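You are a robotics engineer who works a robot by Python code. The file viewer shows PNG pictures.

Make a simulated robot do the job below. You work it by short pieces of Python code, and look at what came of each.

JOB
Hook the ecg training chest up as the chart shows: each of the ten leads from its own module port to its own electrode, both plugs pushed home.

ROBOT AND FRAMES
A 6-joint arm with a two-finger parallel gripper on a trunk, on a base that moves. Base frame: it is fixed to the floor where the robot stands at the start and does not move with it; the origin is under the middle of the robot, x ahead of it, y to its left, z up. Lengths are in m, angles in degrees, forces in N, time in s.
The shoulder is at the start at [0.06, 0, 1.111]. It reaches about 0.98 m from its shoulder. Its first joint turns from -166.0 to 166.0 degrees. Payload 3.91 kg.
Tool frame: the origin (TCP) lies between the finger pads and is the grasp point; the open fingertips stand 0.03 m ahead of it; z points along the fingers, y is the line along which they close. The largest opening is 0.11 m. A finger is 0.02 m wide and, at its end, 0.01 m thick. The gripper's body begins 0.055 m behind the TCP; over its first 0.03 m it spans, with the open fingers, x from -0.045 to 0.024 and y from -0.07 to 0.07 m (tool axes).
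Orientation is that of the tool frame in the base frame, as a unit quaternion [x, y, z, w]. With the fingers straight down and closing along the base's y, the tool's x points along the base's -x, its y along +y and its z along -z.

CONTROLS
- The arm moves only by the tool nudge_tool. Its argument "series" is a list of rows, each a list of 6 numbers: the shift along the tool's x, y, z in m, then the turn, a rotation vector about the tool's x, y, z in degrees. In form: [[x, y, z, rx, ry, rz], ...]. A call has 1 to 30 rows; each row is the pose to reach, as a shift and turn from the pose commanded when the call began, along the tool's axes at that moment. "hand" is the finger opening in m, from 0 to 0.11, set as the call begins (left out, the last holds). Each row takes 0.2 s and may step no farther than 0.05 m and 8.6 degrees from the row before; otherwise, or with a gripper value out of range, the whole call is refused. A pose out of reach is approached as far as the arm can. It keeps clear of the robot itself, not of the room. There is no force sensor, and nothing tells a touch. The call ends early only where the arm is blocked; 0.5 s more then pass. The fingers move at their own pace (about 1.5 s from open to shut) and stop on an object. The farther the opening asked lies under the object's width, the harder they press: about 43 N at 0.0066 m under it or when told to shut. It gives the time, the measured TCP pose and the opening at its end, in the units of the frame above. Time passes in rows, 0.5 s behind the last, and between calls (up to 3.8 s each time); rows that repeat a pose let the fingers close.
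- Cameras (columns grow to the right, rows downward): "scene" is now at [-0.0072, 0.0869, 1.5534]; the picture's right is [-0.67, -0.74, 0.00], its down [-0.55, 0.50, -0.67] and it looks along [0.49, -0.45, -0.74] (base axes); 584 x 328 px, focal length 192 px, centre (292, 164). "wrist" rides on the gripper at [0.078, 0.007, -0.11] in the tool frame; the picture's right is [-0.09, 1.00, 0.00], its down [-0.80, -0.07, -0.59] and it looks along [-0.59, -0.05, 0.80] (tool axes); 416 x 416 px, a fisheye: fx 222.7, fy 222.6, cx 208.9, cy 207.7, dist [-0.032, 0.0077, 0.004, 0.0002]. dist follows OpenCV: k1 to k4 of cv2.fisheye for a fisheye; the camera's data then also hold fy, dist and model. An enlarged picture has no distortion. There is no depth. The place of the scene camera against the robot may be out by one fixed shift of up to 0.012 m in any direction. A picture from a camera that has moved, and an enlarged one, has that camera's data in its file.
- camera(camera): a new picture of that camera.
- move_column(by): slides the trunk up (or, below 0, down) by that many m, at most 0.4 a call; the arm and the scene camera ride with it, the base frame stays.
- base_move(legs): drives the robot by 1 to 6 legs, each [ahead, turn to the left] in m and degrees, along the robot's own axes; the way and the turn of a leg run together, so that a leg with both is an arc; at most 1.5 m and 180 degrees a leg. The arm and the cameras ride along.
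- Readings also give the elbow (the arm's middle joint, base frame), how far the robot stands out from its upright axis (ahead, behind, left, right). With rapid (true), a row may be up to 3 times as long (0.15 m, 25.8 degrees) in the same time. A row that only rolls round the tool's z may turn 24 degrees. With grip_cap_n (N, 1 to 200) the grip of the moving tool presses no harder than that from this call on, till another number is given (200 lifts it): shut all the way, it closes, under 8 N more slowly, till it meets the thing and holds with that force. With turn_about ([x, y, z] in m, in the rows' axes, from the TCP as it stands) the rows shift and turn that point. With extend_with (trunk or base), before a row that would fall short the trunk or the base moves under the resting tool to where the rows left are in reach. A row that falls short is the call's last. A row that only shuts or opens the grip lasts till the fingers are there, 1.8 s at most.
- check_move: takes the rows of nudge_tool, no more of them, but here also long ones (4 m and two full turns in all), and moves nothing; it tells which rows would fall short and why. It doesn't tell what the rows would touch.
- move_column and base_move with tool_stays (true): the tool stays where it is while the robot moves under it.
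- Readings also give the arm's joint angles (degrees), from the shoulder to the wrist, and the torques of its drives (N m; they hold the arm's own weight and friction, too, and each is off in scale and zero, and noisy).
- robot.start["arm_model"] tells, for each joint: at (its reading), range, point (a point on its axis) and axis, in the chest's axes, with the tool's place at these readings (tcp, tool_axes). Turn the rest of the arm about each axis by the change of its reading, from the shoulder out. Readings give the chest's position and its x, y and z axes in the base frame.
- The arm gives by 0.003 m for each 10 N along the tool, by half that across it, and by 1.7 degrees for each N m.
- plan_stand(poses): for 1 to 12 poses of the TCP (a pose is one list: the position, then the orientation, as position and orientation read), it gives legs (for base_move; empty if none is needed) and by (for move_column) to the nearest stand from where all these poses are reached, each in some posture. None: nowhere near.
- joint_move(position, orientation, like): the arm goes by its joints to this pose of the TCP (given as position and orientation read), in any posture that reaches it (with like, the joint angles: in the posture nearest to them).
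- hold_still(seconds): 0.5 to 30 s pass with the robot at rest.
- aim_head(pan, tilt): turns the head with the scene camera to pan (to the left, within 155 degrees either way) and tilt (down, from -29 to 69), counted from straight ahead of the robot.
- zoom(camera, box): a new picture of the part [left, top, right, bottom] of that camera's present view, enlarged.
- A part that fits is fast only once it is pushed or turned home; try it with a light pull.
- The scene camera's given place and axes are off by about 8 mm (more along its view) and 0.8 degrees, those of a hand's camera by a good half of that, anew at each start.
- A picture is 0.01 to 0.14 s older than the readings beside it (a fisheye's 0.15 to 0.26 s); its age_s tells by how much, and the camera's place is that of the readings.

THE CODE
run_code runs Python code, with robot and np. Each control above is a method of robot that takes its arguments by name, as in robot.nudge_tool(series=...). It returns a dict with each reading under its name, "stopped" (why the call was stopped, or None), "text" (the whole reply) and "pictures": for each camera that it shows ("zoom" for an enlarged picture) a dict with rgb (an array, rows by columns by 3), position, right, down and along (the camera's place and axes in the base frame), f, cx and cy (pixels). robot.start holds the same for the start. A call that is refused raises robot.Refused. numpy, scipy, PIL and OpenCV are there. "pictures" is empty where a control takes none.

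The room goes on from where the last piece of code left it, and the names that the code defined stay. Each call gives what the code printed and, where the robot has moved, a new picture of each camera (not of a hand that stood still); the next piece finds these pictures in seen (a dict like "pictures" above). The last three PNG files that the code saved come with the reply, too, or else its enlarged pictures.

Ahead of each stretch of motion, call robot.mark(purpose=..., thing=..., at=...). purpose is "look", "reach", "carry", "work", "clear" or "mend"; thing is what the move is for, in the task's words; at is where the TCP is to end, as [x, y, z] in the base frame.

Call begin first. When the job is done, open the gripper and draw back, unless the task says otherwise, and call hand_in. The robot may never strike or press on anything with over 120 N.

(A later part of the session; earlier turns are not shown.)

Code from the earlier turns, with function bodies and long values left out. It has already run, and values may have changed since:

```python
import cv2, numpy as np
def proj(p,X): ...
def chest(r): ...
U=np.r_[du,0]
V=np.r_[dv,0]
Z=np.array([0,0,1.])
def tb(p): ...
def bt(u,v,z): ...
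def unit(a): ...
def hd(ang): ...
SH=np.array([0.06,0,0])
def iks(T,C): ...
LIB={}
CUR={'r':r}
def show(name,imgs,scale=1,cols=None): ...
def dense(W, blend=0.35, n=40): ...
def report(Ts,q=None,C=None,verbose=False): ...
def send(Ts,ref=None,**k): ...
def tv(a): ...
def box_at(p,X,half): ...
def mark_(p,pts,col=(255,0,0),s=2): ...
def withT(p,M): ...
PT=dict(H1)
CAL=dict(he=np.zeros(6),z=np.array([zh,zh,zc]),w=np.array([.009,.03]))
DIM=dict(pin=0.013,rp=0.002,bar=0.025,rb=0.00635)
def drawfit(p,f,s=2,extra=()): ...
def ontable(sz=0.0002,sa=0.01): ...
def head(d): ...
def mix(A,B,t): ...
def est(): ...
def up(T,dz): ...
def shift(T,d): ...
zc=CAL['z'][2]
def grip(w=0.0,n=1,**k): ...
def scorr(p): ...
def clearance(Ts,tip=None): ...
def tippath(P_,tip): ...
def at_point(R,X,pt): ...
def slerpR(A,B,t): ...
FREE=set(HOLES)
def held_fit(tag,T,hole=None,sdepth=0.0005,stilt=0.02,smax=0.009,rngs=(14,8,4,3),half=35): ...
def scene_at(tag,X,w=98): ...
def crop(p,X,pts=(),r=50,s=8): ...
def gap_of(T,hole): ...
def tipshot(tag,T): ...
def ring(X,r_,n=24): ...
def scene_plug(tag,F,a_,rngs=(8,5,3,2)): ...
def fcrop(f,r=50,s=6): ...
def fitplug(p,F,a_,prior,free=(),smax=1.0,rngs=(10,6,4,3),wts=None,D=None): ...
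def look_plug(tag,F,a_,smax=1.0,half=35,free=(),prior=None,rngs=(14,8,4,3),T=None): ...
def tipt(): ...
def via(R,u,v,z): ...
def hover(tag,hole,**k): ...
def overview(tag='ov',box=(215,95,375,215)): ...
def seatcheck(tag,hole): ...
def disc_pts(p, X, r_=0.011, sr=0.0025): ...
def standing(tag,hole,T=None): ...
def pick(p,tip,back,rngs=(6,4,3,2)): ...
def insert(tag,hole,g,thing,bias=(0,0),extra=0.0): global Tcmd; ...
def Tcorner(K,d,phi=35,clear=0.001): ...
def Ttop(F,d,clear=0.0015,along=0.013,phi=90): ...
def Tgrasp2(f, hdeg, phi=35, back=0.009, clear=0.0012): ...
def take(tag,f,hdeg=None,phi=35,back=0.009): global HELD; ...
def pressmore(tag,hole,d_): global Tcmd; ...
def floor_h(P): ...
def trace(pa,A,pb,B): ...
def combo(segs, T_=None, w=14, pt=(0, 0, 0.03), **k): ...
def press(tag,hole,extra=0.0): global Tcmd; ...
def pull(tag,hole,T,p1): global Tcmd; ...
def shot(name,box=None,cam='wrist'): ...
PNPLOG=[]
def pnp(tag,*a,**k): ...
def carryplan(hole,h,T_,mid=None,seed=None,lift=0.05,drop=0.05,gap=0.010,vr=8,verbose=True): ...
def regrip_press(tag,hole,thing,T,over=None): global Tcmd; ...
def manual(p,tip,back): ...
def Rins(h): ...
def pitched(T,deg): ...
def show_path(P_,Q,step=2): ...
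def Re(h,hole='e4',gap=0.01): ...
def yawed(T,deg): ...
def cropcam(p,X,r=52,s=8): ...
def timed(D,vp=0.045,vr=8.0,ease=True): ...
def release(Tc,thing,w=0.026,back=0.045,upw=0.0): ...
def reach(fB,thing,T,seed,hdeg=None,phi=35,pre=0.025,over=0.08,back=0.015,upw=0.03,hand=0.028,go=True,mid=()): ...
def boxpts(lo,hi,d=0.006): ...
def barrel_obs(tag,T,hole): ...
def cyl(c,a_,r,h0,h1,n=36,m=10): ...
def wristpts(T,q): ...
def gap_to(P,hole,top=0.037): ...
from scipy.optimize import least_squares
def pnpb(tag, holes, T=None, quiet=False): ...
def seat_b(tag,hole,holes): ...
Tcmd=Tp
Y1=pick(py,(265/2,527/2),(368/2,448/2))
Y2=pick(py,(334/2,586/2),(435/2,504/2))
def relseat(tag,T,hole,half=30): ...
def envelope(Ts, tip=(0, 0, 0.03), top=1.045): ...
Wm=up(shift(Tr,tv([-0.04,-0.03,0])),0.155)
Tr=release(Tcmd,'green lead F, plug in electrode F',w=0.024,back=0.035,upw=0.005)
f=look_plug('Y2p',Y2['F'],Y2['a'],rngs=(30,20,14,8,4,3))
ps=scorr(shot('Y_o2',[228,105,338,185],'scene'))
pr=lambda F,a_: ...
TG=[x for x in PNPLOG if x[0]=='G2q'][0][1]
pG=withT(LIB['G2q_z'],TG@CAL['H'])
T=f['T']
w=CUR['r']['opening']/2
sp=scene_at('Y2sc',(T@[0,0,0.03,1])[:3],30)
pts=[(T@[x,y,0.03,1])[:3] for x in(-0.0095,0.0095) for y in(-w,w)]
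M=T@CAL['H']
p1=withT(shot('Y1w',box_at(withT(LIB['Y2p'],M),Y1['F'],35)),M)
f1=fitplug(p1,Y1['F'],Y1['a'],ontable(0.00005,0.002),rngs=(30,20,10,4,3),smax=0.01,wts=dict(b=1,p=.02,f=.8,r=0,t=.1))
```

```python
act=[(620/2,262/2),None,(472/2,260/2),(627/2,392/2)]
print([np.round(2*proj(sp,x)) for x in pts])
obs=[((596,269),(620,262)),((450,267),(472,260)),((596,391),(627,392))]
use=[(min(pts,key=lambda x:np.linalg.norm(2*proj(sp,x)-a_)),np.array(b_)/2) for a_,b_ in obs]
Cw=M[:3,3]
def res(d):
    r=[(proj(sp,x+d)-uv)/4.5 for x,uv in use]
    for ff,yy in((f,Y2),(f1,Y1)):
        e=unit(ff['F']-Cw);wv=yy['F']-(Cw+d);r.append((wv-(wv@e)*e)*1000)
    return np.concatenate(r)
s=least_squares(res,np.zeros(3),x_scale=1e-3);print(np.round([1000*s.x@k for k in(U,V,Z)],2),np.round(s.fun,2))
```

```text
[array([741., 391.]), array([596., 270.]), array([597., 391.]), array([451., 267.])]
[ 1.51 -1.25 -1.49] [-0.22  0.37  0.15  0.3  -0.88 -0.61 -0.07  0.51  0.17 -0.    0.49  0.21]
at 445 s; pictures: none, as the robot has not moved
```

```python
dY=tv([0.0015,-0.00125,-0.0018]);T=shift(f['T'],dY)
f=look_plug('Y2p',Y2['F'],Y2['a'],T=T,rngs=(20,14,8,4,3))
Tg=Tgrasp2(f,head(f['a']),35,0.009);Tm=up(Tg,0.013)
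send(timed(dense([T,Tm,Tg]),vp=0.010,vr=5),T);grip(0.0)
T=shift(pnp('Y2t',add=False),dY)
pr=lambda F,a_:np.array([(F[2]-zc)/0.00005,a_[2]/0.002,a_@T[:3,1]/0.005])
g=look_plug('Y2t',f['F'],f['a'],smax=0.008,prior=pr,T=T,rngs=(20,12,8,4,3));HELD=dict(g);HELD['at']=unit(HELD['at']*[1,0,1])
sp=scene_at('Y2sd',g['F'],30);w=CUR['r']['opening']/2
show('v',[drawfit(g['p'],g)]);show('v2',[mark_(sp,[(T@[x,y,0.03,1])[:3] for x in(-0.0095,0.0095) for y in(-w,w)]+[g['F'],g['F']+DIM['pin']*g['a']],s=2)])
```

```text
Y2p F [ 0.0523 -0.1004  0.8856] head 146.8 az -0.000 rms 0.96 {'t': 0.59, 'f': -0.0, 'b': -1.23, 'r': -1.04, 'p': -0.69} {} in tool [-20.5173  -4.7282  55.3164] [ 0.5704 -0.0071  0.8213] corner 30.4
t 446.7 tcp [ 0.0805 -0.1195  0.9062] err mm [-1.5  0.3  1.3] deg 0.04 open 0.0285 q [-44.8, 65.1, 0.0, 67.2, 56.7, 74.0, 49.2] stopped None
t 447.4 open 0.0115 tcp [ 0.0814 -0.1214  0.9051] None
Y2t pnp {} discs {} med 0.00 shift [0. 0. 0.] [0. 0. 0.]
Y2t F [ 0.0531 -0.102   0.8856] head 146.8 az -0.000 rms 0.51 {'p': 0.08, 'f': 0.03, 'b': -0.72, 't': 1.08} {} in tool [ 6.195  -0.1957 40.7111] [ 0.5745 -0.0001  0.8185] corner 0.2
at 447 s; pictures: scene, wrist, v.png, v2.png
```

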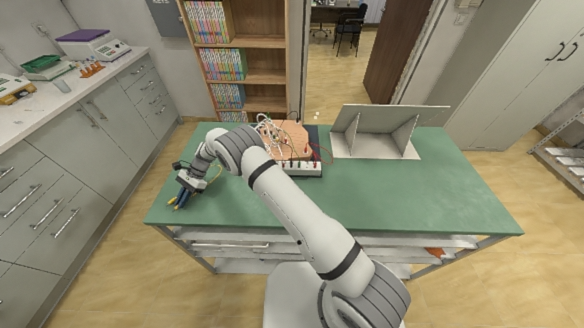

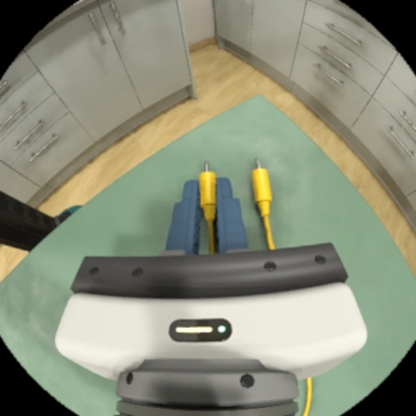

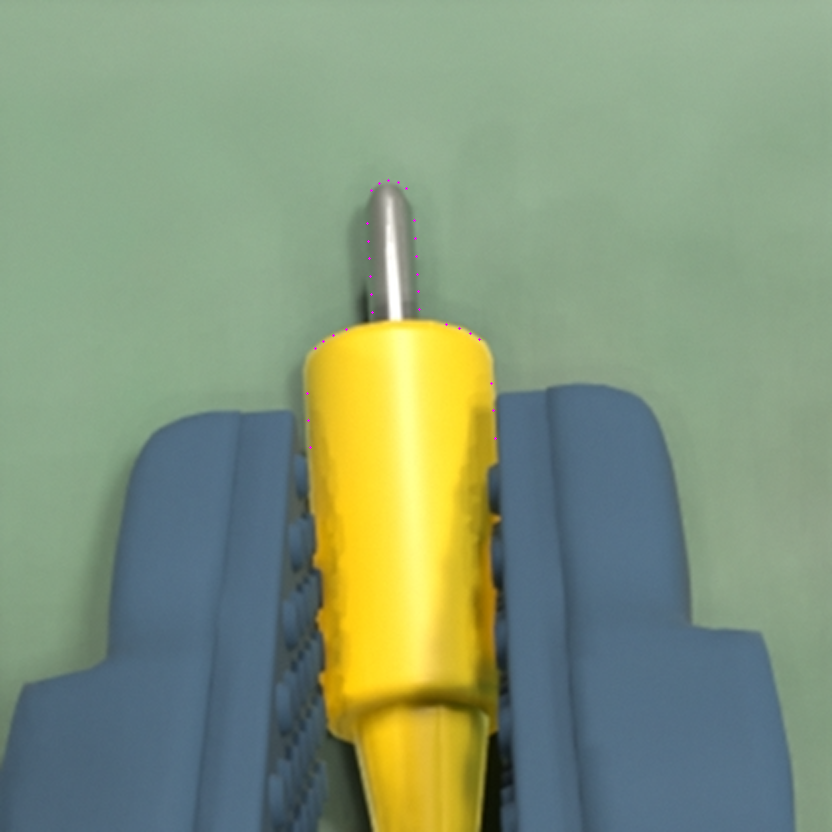

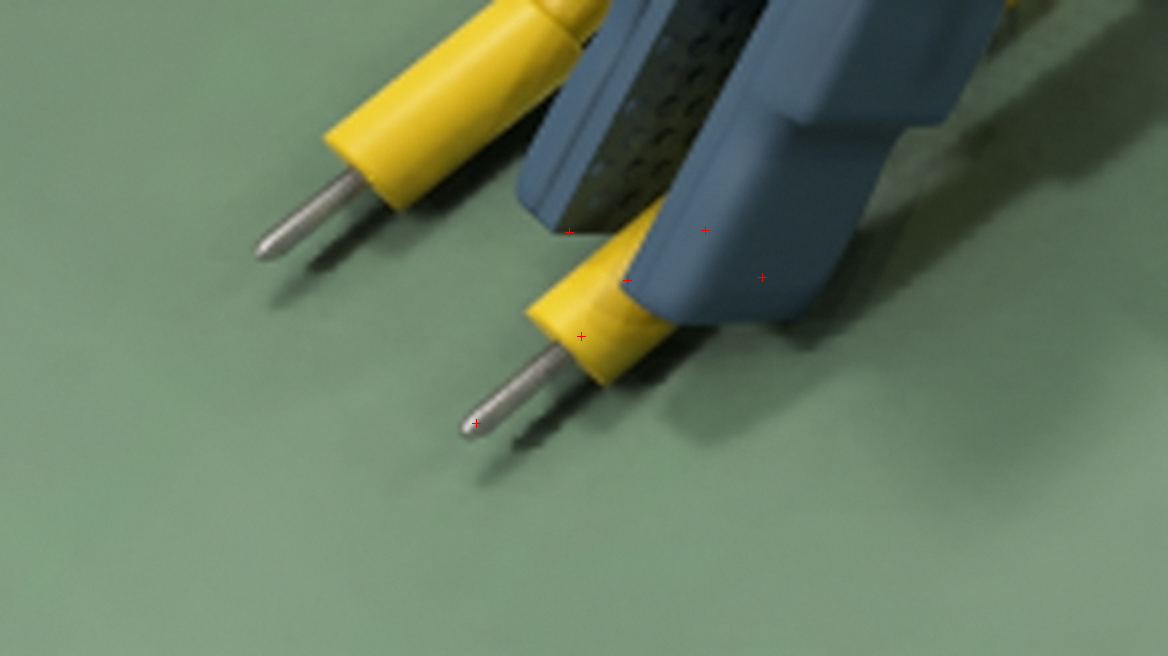

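```python
fs=fitplug(sp,Y2['F'],Y2['a'],ontable(0.00005,0.002),rngs=(8,4,3),smax=0.006,wts=dict(b=1,p=.3,f=1,r=0,t=.3));fs1=fitplug(sp,Y1['F'],Y1['a'],ontable(0.00005,0.002),rngs=(8,4,3),smax=0.02,wts=dict(b=1,p=.3,f=1,r=0,t=.3))
print(tb(fs['F']),tb(fs1['F']))
M=T@CAL['H'];Cw=M[:3,3];p1=withT(shot('Y1w',box_at(withT(LIB['Y2t'],M),Y1['F'],35)),M);f1=fitplug(p1,Y1['F'],Y1['a'],ontable(0.00005,0.002),rngs=(30,20,10,4,3),wts=dict(b=1,p=.02,f=.8,r=.1,t=.1));print(tb(f1['F']))
pts=[(T@[x,y,0.03,1])[:3] for x in(-0.0095,0.0095) for y in(-w,w)]
use=[(min(pts,key=lambda x:np.linalg.norm(2*proj(sp,x)-a_)),np.array(b_)/2) for a_,b_ in [((569,232),(556,232)),((627,280),(621,286))]]
def res(d):
    r=[(proj(sp,x+d)-uv)/4.5 for x,uv in use]
    for ff,yy in((g,fs),(f1,fs1)):
        e=unit(ff['F']-Cw);wv=yy['F']-(Cw+d);r.append((wv-(wv@e)*e)*1000)
    return np.concatenate(r)
s=least_squares(res,np.zeros(3),x_scale=1e-3);print(np.round([1000*s.x@k for k in(U,V,Z)],2),np.round(s.fun,2))
T2=shift(T,s.x);g2=look_plug('Y2t',fs['F'],g['a'],smax=0.008,prior=pr,T=T2,rngs=(12,8,4,3))
C=chest(CUR['r'])
for h in(-20,-10,0,10,20):
    L_,d=iks(Re(h,'L',0.011),C);print(h,round(d,3),[np.round(q).astype(int).tolist() for q in L_])
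```

```text
[ 0.0511 -0.1008  0.8856] [ 0.0742 -0.066   0.8856]
[ 0.0757 -0.0677  0.8856]
[-1.08  0.55  1.4 ] [-0.04  0.26 -0.77 -0.37 -0.12  0.38  0.19  0.17  0.4   0.19]
Y2t F [ 0.0514 -0.1011  0.8856] head 146.8 az -0.000 rms 0.37 {'p': -0.11, 'f': -0.04, 'b': -1.01, 't': 0.37} {} in tool [ 5.4808 -0.242  42.1319] [ 0.5745 -0.0001  0.8185] corner 1.6
-20 0.387 [[-19, 22, 0, 131, -92, 22, 127], [-19, 22, 0, 131, 88, -22, -53]]
-10 0.374 [[-16, 20, 0, 134, -109, 17, 134], [-16, 20, 0, 134, 71, -17, -46]]
0 0.366 [[-13, 20, 0, 135, -136, 12, 149], [-13, 20, 0, 135, 44, -12, -31]]
10 0.362 [[-9, 19, 0, 136, 3, -10, -2], [-9, 19, 0, 136, -177, 10, 178]]
20 0.365 [[-6, 19, 0, 135, 140, 12, -151], [-6, 19, 0, 135, -40, -12, 29]]
at 447 s; pictures: 1908_zoom.png, 1909_zoom.png
```

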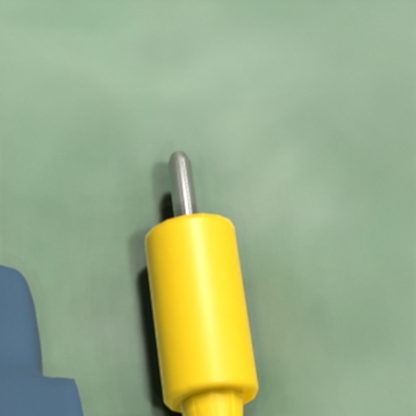

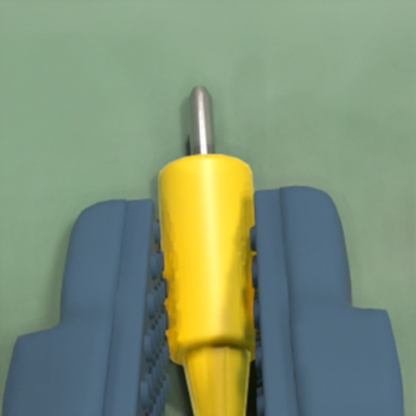

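```python
HELD['Ft']=np.array([5.55,-0.24,42.0])/1000;HELD['at']=unit(np.array([0.5745,0,0.8185]))
T_=T2;Th=Re(-18,'L',0.011);L_,d=iks(Th,C);qh=[q for q in L_ if q[5]>0][0];print(np.round(qh))
W0=up(shift(T_,tv([0.01,-0.03,0])),0.05)
for u_,v_,z_ in [(0.08,-0.58,1.10),(0.10,-0.59,1.10),(0.12,-0.6,1.10)]:
    for pit in (0,20,35):
        W=via(pitched(Th,pit),u_,v_,z_);L_,d=iks(W,C);print(u_,pit,np.round([W[:3,:3]@HELD['at']@x for x in (U,V,Z)],2),round(d,3),[np.round(q).astype(int).tolist() for q in L_])
```

```text
[-19.  21.   0. 132. -95.  21. 128.]
0.08 0 [ 0.  0. -1.] 0.323 [[-38, -13, 0, 142, -48, 41, 92], [-38, -13, 0, 142, 132, -41, -88]]
0.08 20 [-0.33  0.11 -0.94] 0.383 [[-26, -9, 0, 132, -15, 47, 54], [-26, -9, 0, 132, 165, -47, -126]]
0.08 35 [-0.55  0.18 -0.82] 0.427 [[-18, -2, 0, 124, 0, 58, 38], [-18, -2, 0, 124, 180, -58, -142]]
0.1 0 [ 0.  0. -1.] 0.331 [[-34, -12, 0, 141, -48, 38, 88], [-34, -12, 0, 141, 132, -38, -92]]
0.1 20 [-0.33  0.11 -0.94] 0.394 [[-22, -7, 0, 130, -14, 46, 51], [-22, -7, 0, 130, 166, -46, -129]]
0.1 35 [-0.55  0.18 -0.82] 0.44 [[-16, 0, 0, 122, 0, 58, 35], [-16, 0, 0, 122, 180, -58, -145]]
0.12 0 [ 0.  0. -1.] 0.34 [[-30, -10, 0, 139, -48, 36, 85], [-30, -10, 0, 139, 132, -36, -95]]
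0.12 20 [-0.33  0.11 -0.94] 0.406 [[-19, -5, 0, 128, -13, 46, 47], [-19, -5, 0, 128, 167, -46, -133]]
0.12 35 [-0.55  0.18 -0.82] 0.454 [[-13, 2, 0, 120, 0, 58, 33], [-13, 2, 0, 120, 180, -58, -147]]
at 447 s; pictures: none, as the robot has not moved
```

```python
print(CUR['r']['time'], CUR['r']['opening'], tb(est()[:3,3]), HELD['Ft']*1000)
T_=T2;W=via(pitched(Th,15),0.075,-0.585,1.10);L_,d=iks(W,C);qw=[q for q in L_ if q[5]>0][0]
P_,T_=combo([('c',[W0]),('j',W,qw),('j',up(Th,0.075),qh),('c',[Th])],T_,w=18);Q=report(P_);show_path(P_,Q,2);print(clearance(P_,tipt()))
```

```text
447.4 0.0115 [ 0.0826 -0.1208  0.9057] [ 5.55 -0.24 42.  ]
20 rows; lim ok True ikerr 0.0000 maxstep [ 3  7  0  7 15  6 14] end [-19  21   0 132 -95  21 128]
0 [ 0.0551 -0.112   0.9039] [-0.84  0.55  0.  ] [-44  63   0  69  56  75  49]
2 [ 0.0621 -0.1789  0.9524] [-0.84  0.53 -0.14] [-41  50   0  82  48  72  49]
4 [ 0.0638 -0.261   0.9812] [-0.8   0.47 -0.38] [-39  37   0  96  34  64  51]
6 [ 0.0662 -0.344   1.0107] [-0.7   0.39 -0.6 ] [-38  24   0 107  20  57  55]
8 [ 0.069  -0.4276  1.041 ] [-0.57  0.28 -0.77] [-36  12   0 118   5  52  60]
10 [ 0.0721 -0.5113  1.0721] [-0.41  0.18 -0.9 ] [-33  -1   0 128  -9  48  63]
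12 [ 0.0962 -0.5861  1.0896] [-0.21  0.06 -0.98] [-28  -8   0 135 -27  41  67]
14 [ 0.1779 -0.6014  1.054 ] [-0.06 -0.   -1.  ] [-24   3   0 133 -50  31  86]
16 [ 0.2377 -0.6102  0.9981] [-0. -0. -1.] [-19  15   0 131 -75  22 107]
18 [ 0.2382 -0.6103  0.9531] [-0.  0. -1.] [-19  21   0 132 -94  21 127]
19 [ 0.2382 -0.6103  0.9518] [-0.  0. -1.] [-19  21   0 132 -95  21 128]
{'body': (39, 0), 'shell': (70, 0), 'cam': (133, 19), 'wrist': (77, 0), 'tip': (11, 19)}
at 447 s; pictures: none, as the robot has not moved
```

```python
robot.mark(purpose='carry',thing='yellow lead L, plug to module port L',at=Th[:3,3].tolist())
send(P_,T_)
Ta=pnp('Lh',add=False);T=pnpb('Lh',['R','F','N','C1','C2'],T=Ta);print('pnpb - pnp',np.round(1000*(tb(T[:3,3])-tb(Ta[:3,3])),2))
g=held_fit('Lh',T,'L');show('v',[drawfit(g['p'],g,extra=[PT['L']])])
ps=scorr(shot('Y_o3',[205,130,335,220],'scene'));show('v2',[ps],2)
```

```text
t 451.8 tcp [ 0.2174 -0.6043  0.9909] err mm [-2.3 -0.3  1.5] deg 0.35 open 0.0115 q [-19.5, 20.8, 0.0, 132.2, -93.9, 21.6, 127.7] stopped None
Lh pnp {} discs {'eR': 19} med 0.18 shift [ 0.6 -0.1  0.4] [ 0.01  0.03 -0.01]
Lh barrels {'R': np.float64(0.07), 'F': np.float64(0.11), 'N': np.float64(0.13), 'C1': np.float64(0.47), 'C2': np.float64(0.16)} shift [-0.79  0.03  0.86] [ 0.23 -0.07 -0.06]
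Lh barrels {'R': np.float64(0.05), 'F': np.float64(0.09), 'N': np.float64(0.02), 'C1': np.float64(0.07), 'C2': np.float64(0.02)} shift [-0.03 -0.11  0.11] [ 0.06 -0.02  0.01]
pnpb - pnp [-0.88  0.02  0.67]
Lh in tool [ 5.584  -0.3169 41.569 ] [0.5705 0.0047 0.8213] was [ 5.55 -0.24 42.  ] rms 0.77 {'p': -0.93, 'f': 0.19, 'b': -1.07, 't': 0.03}
   tip - hole mm (u,v,z) [-2.75  0.18 12.34] lean deg (u,v) [0.3 0.1]
at 452 s; pictures: scene, wrist, v.png, v2.png
```

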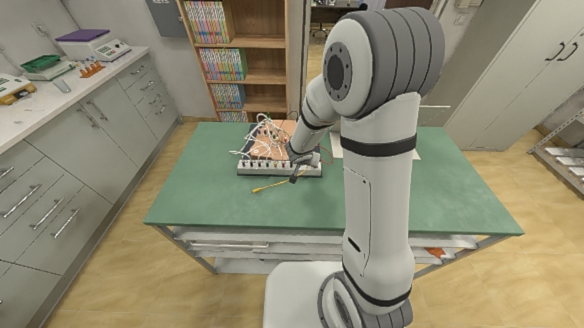

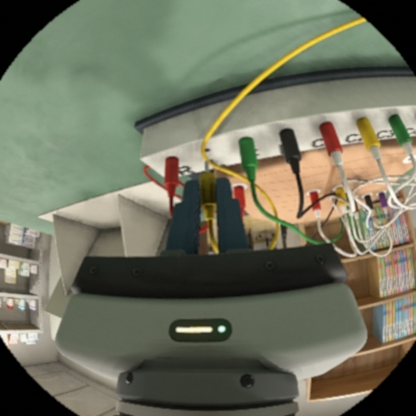

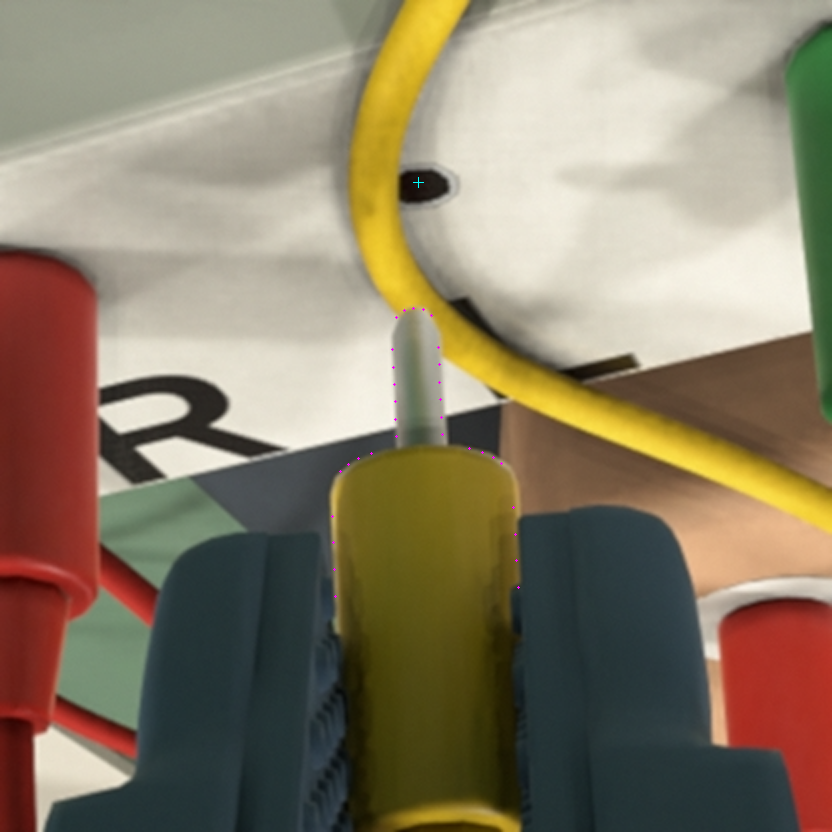

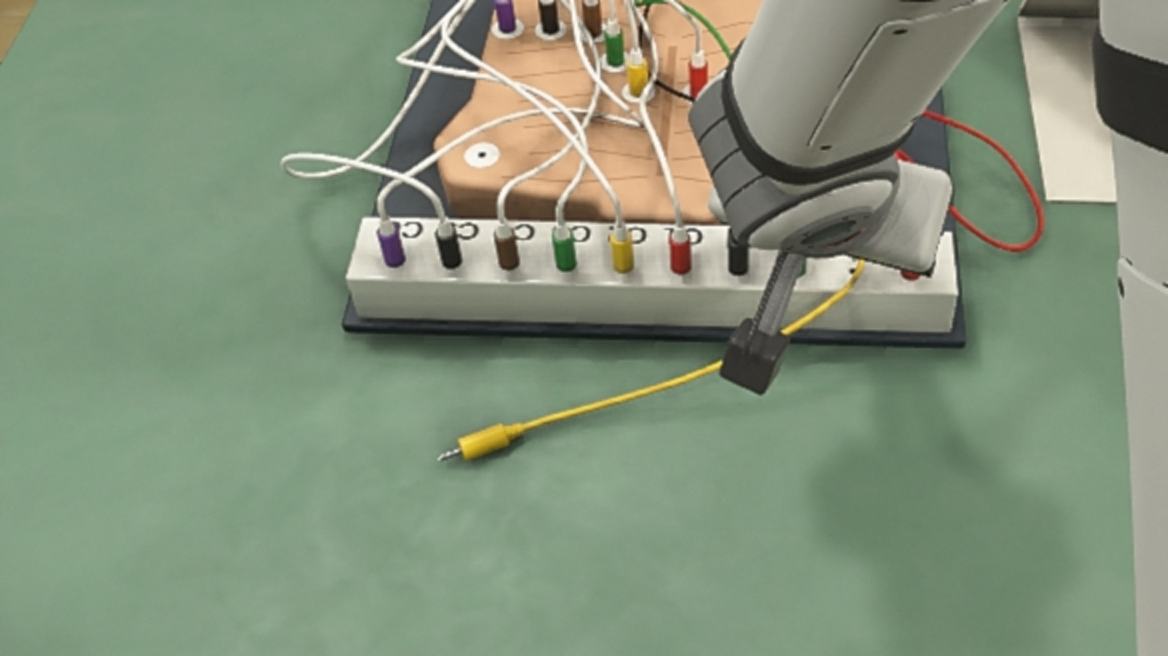

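```python
HELD.update(Ft=(g['Ft']+HELD['Ft'])/2,at=unit(HELD['at']+g['at']*[1,0.3,1]));T0_=g['T'];tip=((T0_@np.r_[tipt(),1])[:3]+g['tip'])/2
T1=shift(T0_,PT['L']+0.0006*V-tip);Tcmd=up(T1,0.0012)
robot.mark(purpose='work',thing='yellow lead L, plug into module port L',at=up(T1,-DIM['pin'])[:3,3].tolist())
send([up(T1,0.008),up(T1,0.003),Tcmd,Tcmd],T0_)
T=pnpb('Li',['R','F','N','C1','C2']);g=held_fit('Li',T,'L')
show('v',[drawfit(g['p'],g,extra=[PT['L']]+list(ring(PT['L'],DIM['rb'],12)))])
```

```text
t 452.7 tcp [ 0.2187 -0.6044  0.9788] err mm [-1.1 -1.1 -0.5] deg 0.31 open 0.0115 q [-19.4, 22.5, 0.0, 132.2, -98.1, 21.8, 132.2] stopped None
Li pnp {} discs {'eR': 15} med 0.25 shift [-0.7 -0.7 -0.3] [ 0.02 -0.01  0.01]
Li barrels {'R': np.float64(0.01), 'F': np.float64(0.1), 'N': np.float64(0.12), 'C1': np.float64(0.29), 'C2': np.float64(0.22)} shift [-1.03  0.26  0.76] [ 0.25 -0.06 -0.09]
Li barrels {'R': np.float64(0.04), 'F': np.float64(0.13), 'N': np.float64(0.18), 'C1': np.float64(0.36), 'C2': np.float64(0.13)} shift [-0.05 -0.04  0.09] [ 0.03 -0.01 -0.  ]
Li in tool [ 5.6155 -0.2441 41.6503] [ 0.5737 -0.0097  0.819 ] was [ 5.567  -0.2785 41.7845] rms 0.84 {'p': -0.23, 'f': -0.09, 'b': -0.47, 't': -0.0}
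   tip - hole mm (u,v,z) [-0.69  0.12  2.03] lean deg (u,v) [-0.2 -0.6]
at 453 s; pictures: scene, wrist, v.png
```

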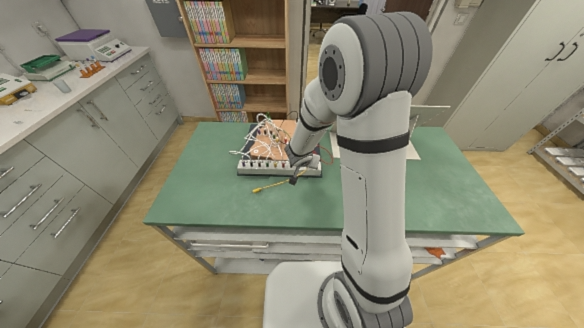

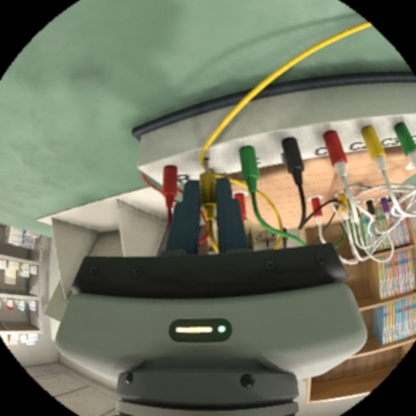

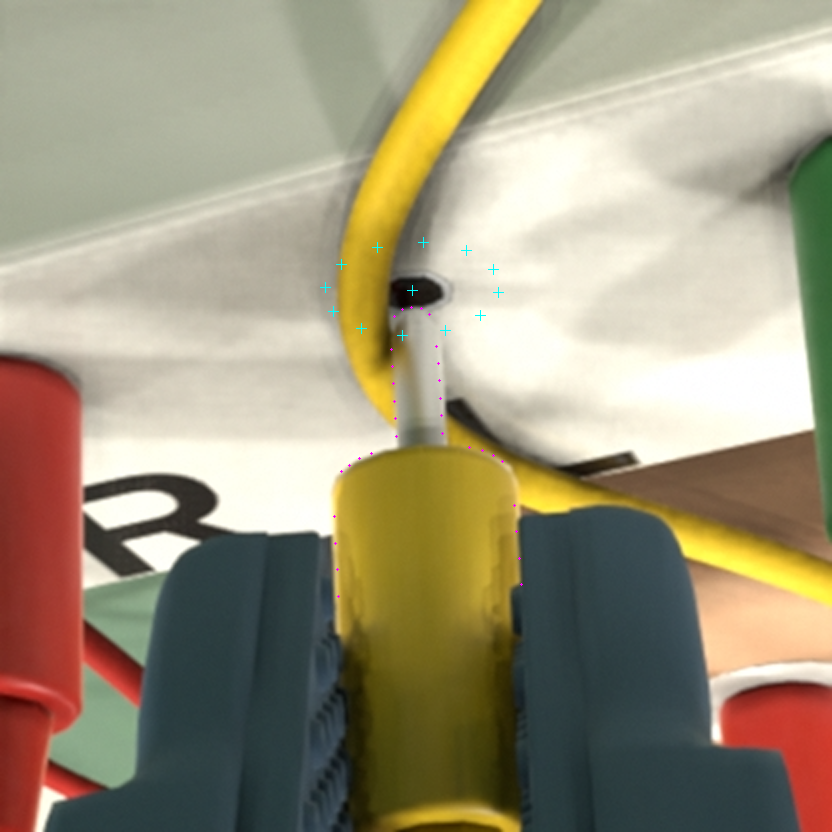

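```python
T0_=g['T'];tip=((T0_@np.r_[tipt(),1])[:3]+g['tip'])/2
T1=shift(T0_,PT['L']-tip);A1=up(shift(T1,0.001*hd(-112)),0.0005);A2=up(shift(T1,0.0088*hd(-112)),0.0005);Tcmd=up(T1,0.002)
robot.mark(purpose='mend',thing='yellow cable lying beside module port L',at=Tcmd[:3,3].tolist())
send([A1,mix(A1,A2,0.5),A2,A2,up(mix(A1,A2,0.4),0.001),Tcmd,Tcmd],T0_)
T=pnpb('Lj',['R','F','N','C1','C2']);g=held_fit('Lj',T,'L')
show('v',[drawfit(g['p'],g,extra=[PT['L']]+list(ring(PT['L'],DIM['rb'],12)))])
```

```text
t 454.2 tcp [ 0.2195 -0.6041  0.9793] err mm [-0.5 -0.2 -0.9] deg 0.20 open 0.0115 q [-19.1, 22.6, 0.0, 132.0, -97.5, 21.2, 131.3] stopped None
Lj pnp {} discs {'eR': 15} med 1.70 shift [ 0.5 -0.2  0.5] [ 0.02  0.04 -0.01]
Lj barrels {'R': np.float64(0.09), 'F': np.float64(0.19), 'N': np.float64(0.04), 'C1': np.float64(0.16), 'C2': np.float64(0.16)} shift [-1.51 -1.86  1.07] [ 0.05 -0.03  0.05]
Lj barrels {'R': np.float64(0.05), 'F': np.float64(0.06), 'N': np.float64(0.16), 'C1': np.float64(0.16), 'C2': np.float64(0.41)} shift [-0.53 -0.21  0.04] [ 0.07 -0.02 -0.03]
Lj in tool [ 5.6187 -0.1503 41.6052] [0.5707 0.0031 0.8212] was [ 5.567  -0.2785 41.7845] rms 1.02 {'p': 0.74, 'f': -0.08, 'b': -0.37, 't': 0.43}
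   tip - hole mm (u,v,z) [-1.74 -2.31  0.47] lean deg (u,v) [-0.1  0.1]
at 454 s; pictures: scene, wrist, v.png
```

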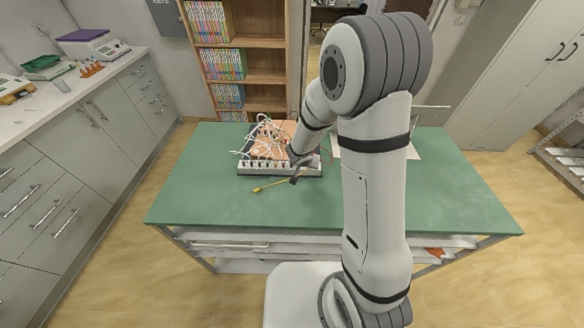

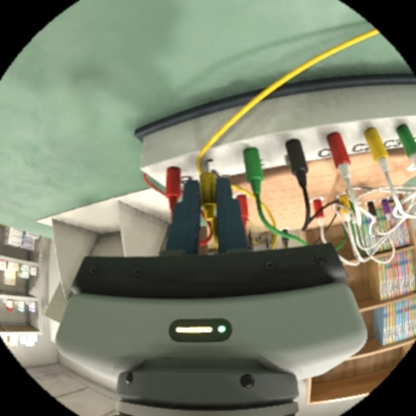

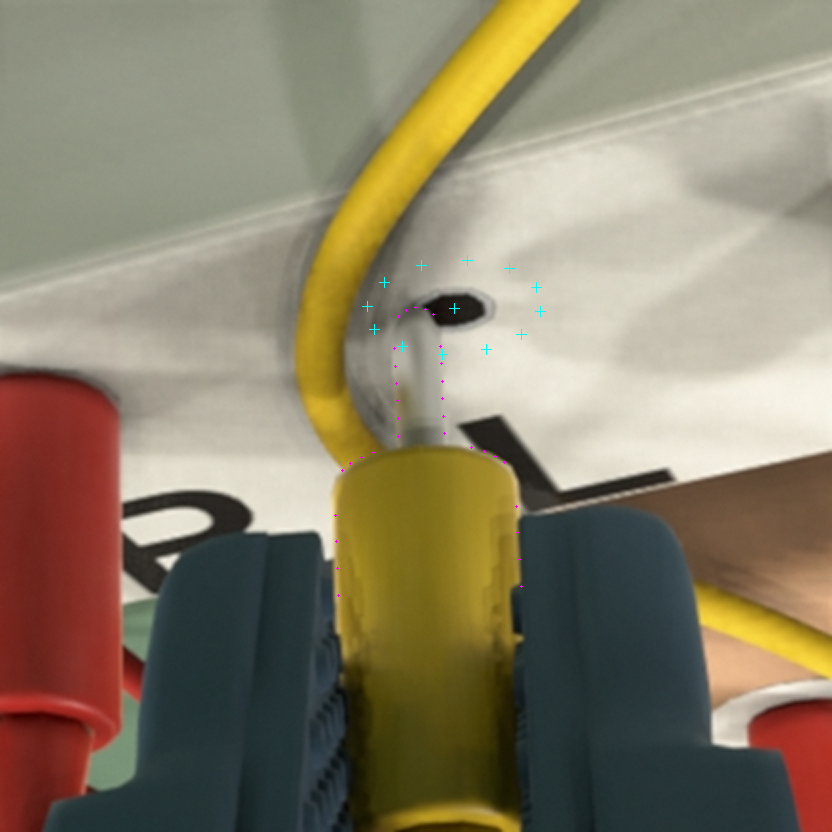

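```python
CUR['r']=robot.hold_still(seconds=0.5);print(tb(CUR['r']['position']),CUR['r']['joint torques'])
T=pnpb('Lk',['R','F','N','C1','C2']);g=held_fit('Lk',T,'L')
show('v',[drawfit(g['p'],g,extra=[PT['L']]+list(ring(PT['L'],DIM['rb'],12)))])
```

```text
[ 0.2192 -0.6043  0.9797] [1.19, -14.52, 0.12, -4.34, -0.34, 0.61, -0.05]
Lk pnp {} discs {} med 0.00 shift [0. 0. 0.] [0. 0. 0.]
Lk barrels {'R': np.float64(0.04), 'F': np.float64(0.2), 'N': np.float64(0.16), 'C1': np.float64(0.12), 'C2': np.float64(0.1)} shift [-0.47  0.37  0.05] [ 0.2  -0.04 -0.03]
Lk in tool [ 5.5652 -0.1853 41.5536] [0.5664 0.0111 0.824 ] was [ 5.567  -0.2785 41.7845] rms 0.58 {'p': -0.5, 'f': -0.25, 'b': -0.78, 't': 0.34}
   tip - hole mm (u,v,z) [-0.15  0.19  0.37] lean deg (u,v) [0.4 0.5]
at 455 s; pictures: scene, wrist, v.png
```

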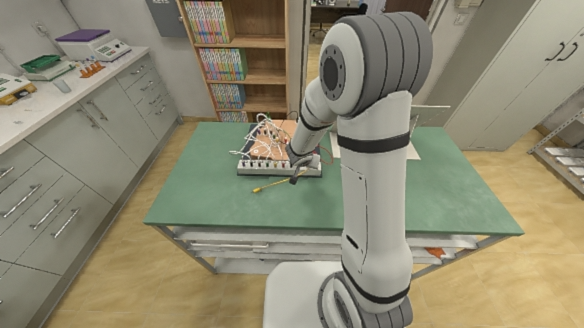

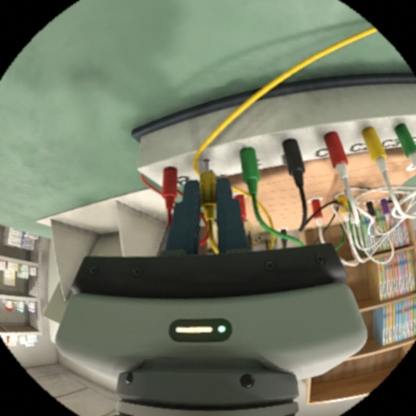

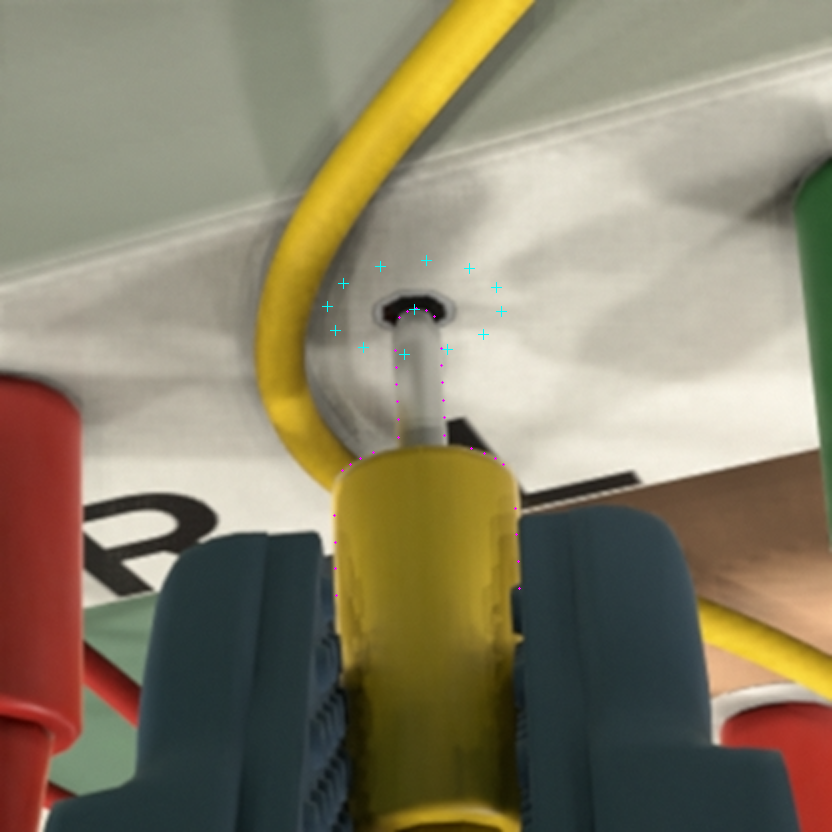

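```python
HELD.update(Ft=g['Ft']);T0_=g['T'];tip=((T0_@np.r_[tipt(),1])[:3]+g['tip'])/2
T1=shift(T0_,PT['L']-tip);Tcmd=up(T1,-0.007)
robot.mark(purpose='work',thing='yellow lead L, plug into module port L',at=up(T1,-DIM['pin'])[:3,3].tolist())
send([up(T1,-0.0015),up(T1,-0.005),Tcmd],T0_);FREE.discard('L')
NB=['R','F','N','C1','C2']
T=pnpb('Ll',NB,quiet=True);gp=gap_of(T,'L');print(gp,CUR['r']['joint torques'])
if gp[2]<11.5 and np.hypot(*gp[:2])<1.5:
    c=chest(CUR['r']);r_=np.linalg.norm((PT['L']-(c@np.r_[SH,1])[:3])[:2]);over=(0.0090+(r_-0.52)*0.025)*1.25+0.001
    Tn=up(Tcmd,-(DIM['pin']-0.007+over));n=int(np.ceil((DIM['pin']-0.007+over)/0.0055))
    send([mix(Tcmd,Tn,t) for t in np.linspace(0,1,n+1)[1:]]+[Tn],Tcmd);Tcmd=Tn
    T,f1=seat_b('Lm','L',NB);show('v',[drawfit(f1['p'],f1)])
else:
    show('v',[tipshot('Ll',T)])
```

```text
t 455.7 tcp [ 0.2197 -0.6038  0.9725] err mm [-0.5  0.5  1.4] deg 0.42 open 0.011 q [-19.2, 23.4, 0.0, 132.2, -100.3, 21.5, 134.2] stopped None
Ll pnp {} discs {'eR': 15} med 2.11 shift [0.1 1.  0.2] [ 0.01  0.04 -0.03]
[-0.7   0.42  9.59] [1.45, -13.1, 0.16, -3.77, -0.14, 0.34, -0.11]
t 456.8 tcp [ 0.2196 -0.6039  0.9647] err mm [-0.5  0.4 12. ] deg 1.58 open 0.011 q [-19.5, 25.1, 0.0, 132.6, -106.9, 22.9, 141.6] stopped None
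Lm pnp {} discs {} med 0.00 shift [0. 0. 0.] [0. 0. 0.]
Lm barrels {'R': np.float64(0.07), 'F': np.float64(0.09), 'N': np.float64(0.07), 'C1': np.float64(0.15), 'C2': np.float64(0.36)} shift [-1.23 -0.26 -0.53] [ 0.27 -0.02  0.04]
Lm barrels {'R': np.float64(0.12), 'F': np.float64(0.15), 'N': np.float64(0.07), 'C1': np.float64(0.13), 'C2': np.float64(0.23)} shift [-0.04 -0.36  0.07] [ 0.06 -0.02  0.1 ]
L front [-0.01 -0.07  0.28] rms 1.03 held front [-0.55  0.38  0.36] tq [0.87, -3.13, 0.14, 3.11, 0.49, -2.38, -0.07]
at 457 s; pictures: scene, wrist, v.png
```

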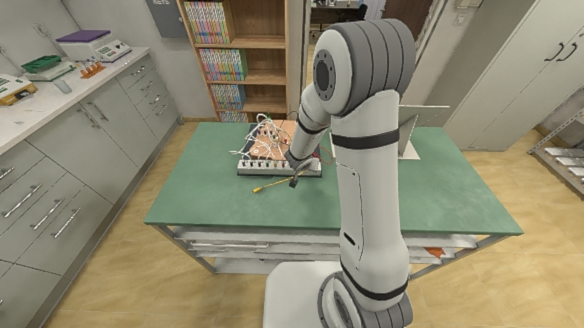

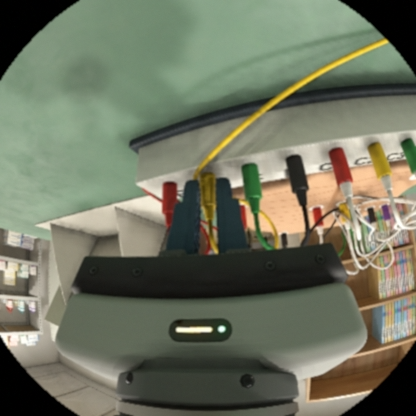

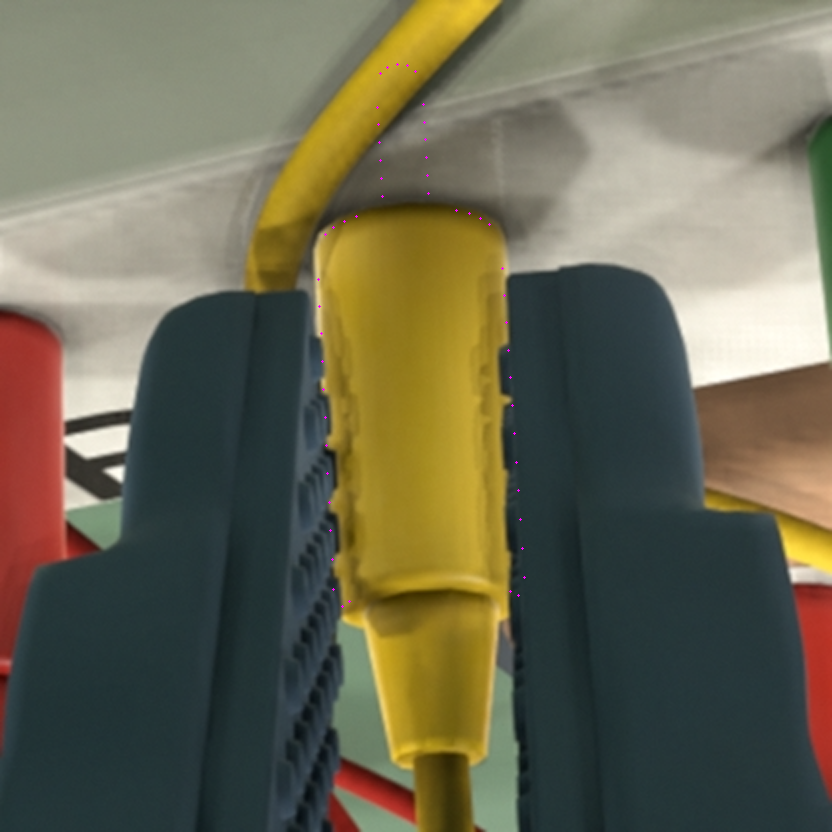

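```python
CUR['r']=robot.hold_still(seconds=0.5)
T,f1=seat_b('Ln','L',NB);p1=tipshot('Ln',T)
show('v',[crop(p1,PT['L'],ring(PT['L'],DIM['rb'],12),100,4)])
```

```text
Ln pnp {} discs {} med 0.00 shift [0. 0. 0.] [0. 0. 0.]
Ln barrels {'R': np.float64(0.04), 'F': np.float64(0.08), 'N': np.float64(0.03), 'C1': np.float64(0.22), 'C2': np.float64(0.21)} shift [-1.18 -0.04 -0.75] [0.14 0.   0.  ]
Ln barrels {'R': np.float64(0.08), 'F': np.float64(0.12), 'N': np.float64(0.03), 'C1': np.float64(0.22), 'C2': np.float64(0.19)} shift [ 0.02 -0.17  0.02] [ 0.03 -0.01  0.05]
L front [-0.07 -0.21  0.01] rms 1.44 held front [-0.51  0.45  0.27] tq [1.13, -3.04, 0.03, 2.86, 0.56, -2.45, -0.15]
at 457 s; pictures: scene, wrist, v.png
```

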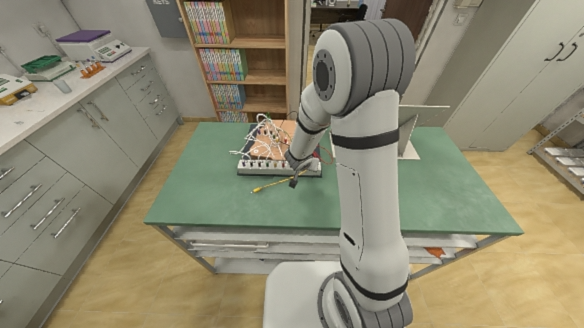

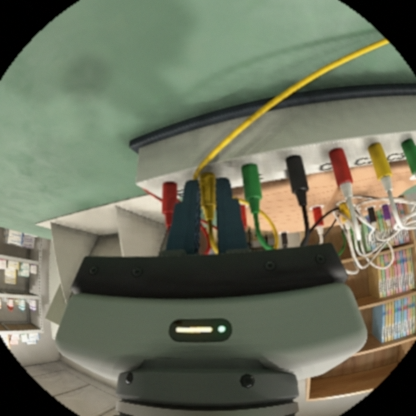

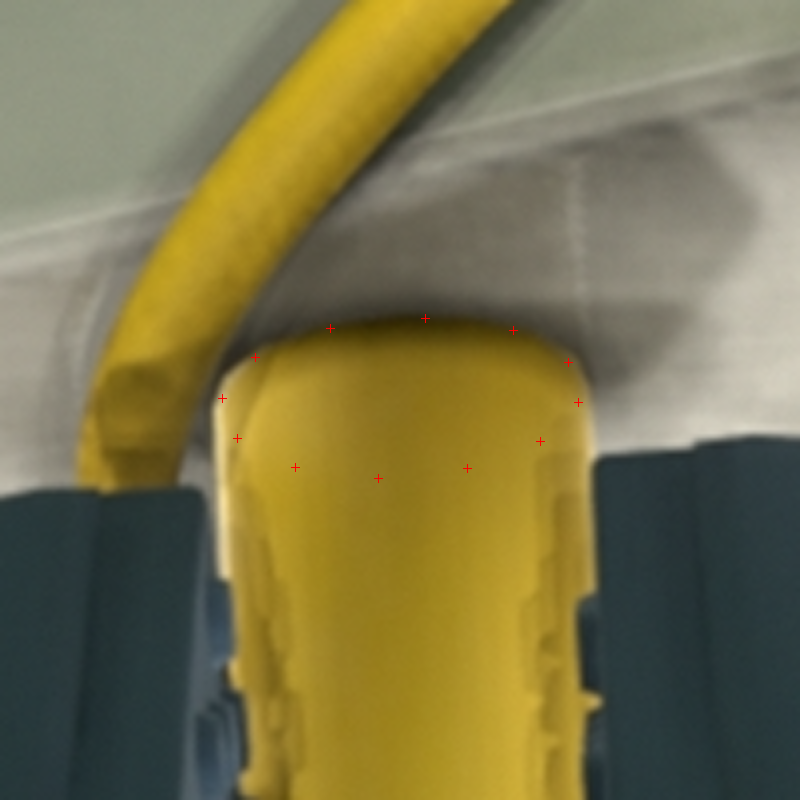

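```python
Tp=Tcmd.copy();Tp[2,3]=T[2,3]+0.003
send([mix(Tcmd,Tp,0.55),Tp,Tp],Tcmd);Tcmd=Tp
T,f2=seat_b('Lo','L',NB);p2=tipshot('Lo',T)
show('v',[crop(p,PT['L'],ring(PT['L'],DIM['rb'],12),100,4) for p in(p1,p2)])
ps=scorr(shot('Y_o4',[240,170,290,205],'scene'));show('v2',[ps],2)
```

```text
t 458.2 tcp [ 0.2199 -0.6044  0.9655] err mm [-0.2 -0.2 -1.5] deg 0.28 open 0.011 q [-19.1, 24.4, 0.0, 132.1, -101.9, 21.4, 136.0] stopped None
Lo pnp {} discs {} med 0.00 shift [0. 0. 0.] [0. 0. 0.]
Lo barrels {'R': np.float64(0.03), 'F': np.float64(0.13), 'N': np.float64(0.14), 'C1': np.float64(0.24), 'C2': np.float64(0.15)} shift [-0.69 -0.4  -0.51] [ 0.15 -0.01 -0.05]
Lo barrels {'R': np.float64(0.1), 'F': np.float64(0.14), 'N': np.float64(0.09), 'C1': np.float64(0.16), 'C2': np.float64(0.2)} shift [-0.01 -0.19 -0.11] [-0.01  0.01  0.07]
L front [0.03 0.04 0.34] rms 1.21 held front [-0.37  0.39  0.5 ] tq [1.42, -17.52, 0.11, -6.3, -0.56, 1.29, -0.09]
at 458 s; pictures: scene, wrist, v.png, v2.png
```

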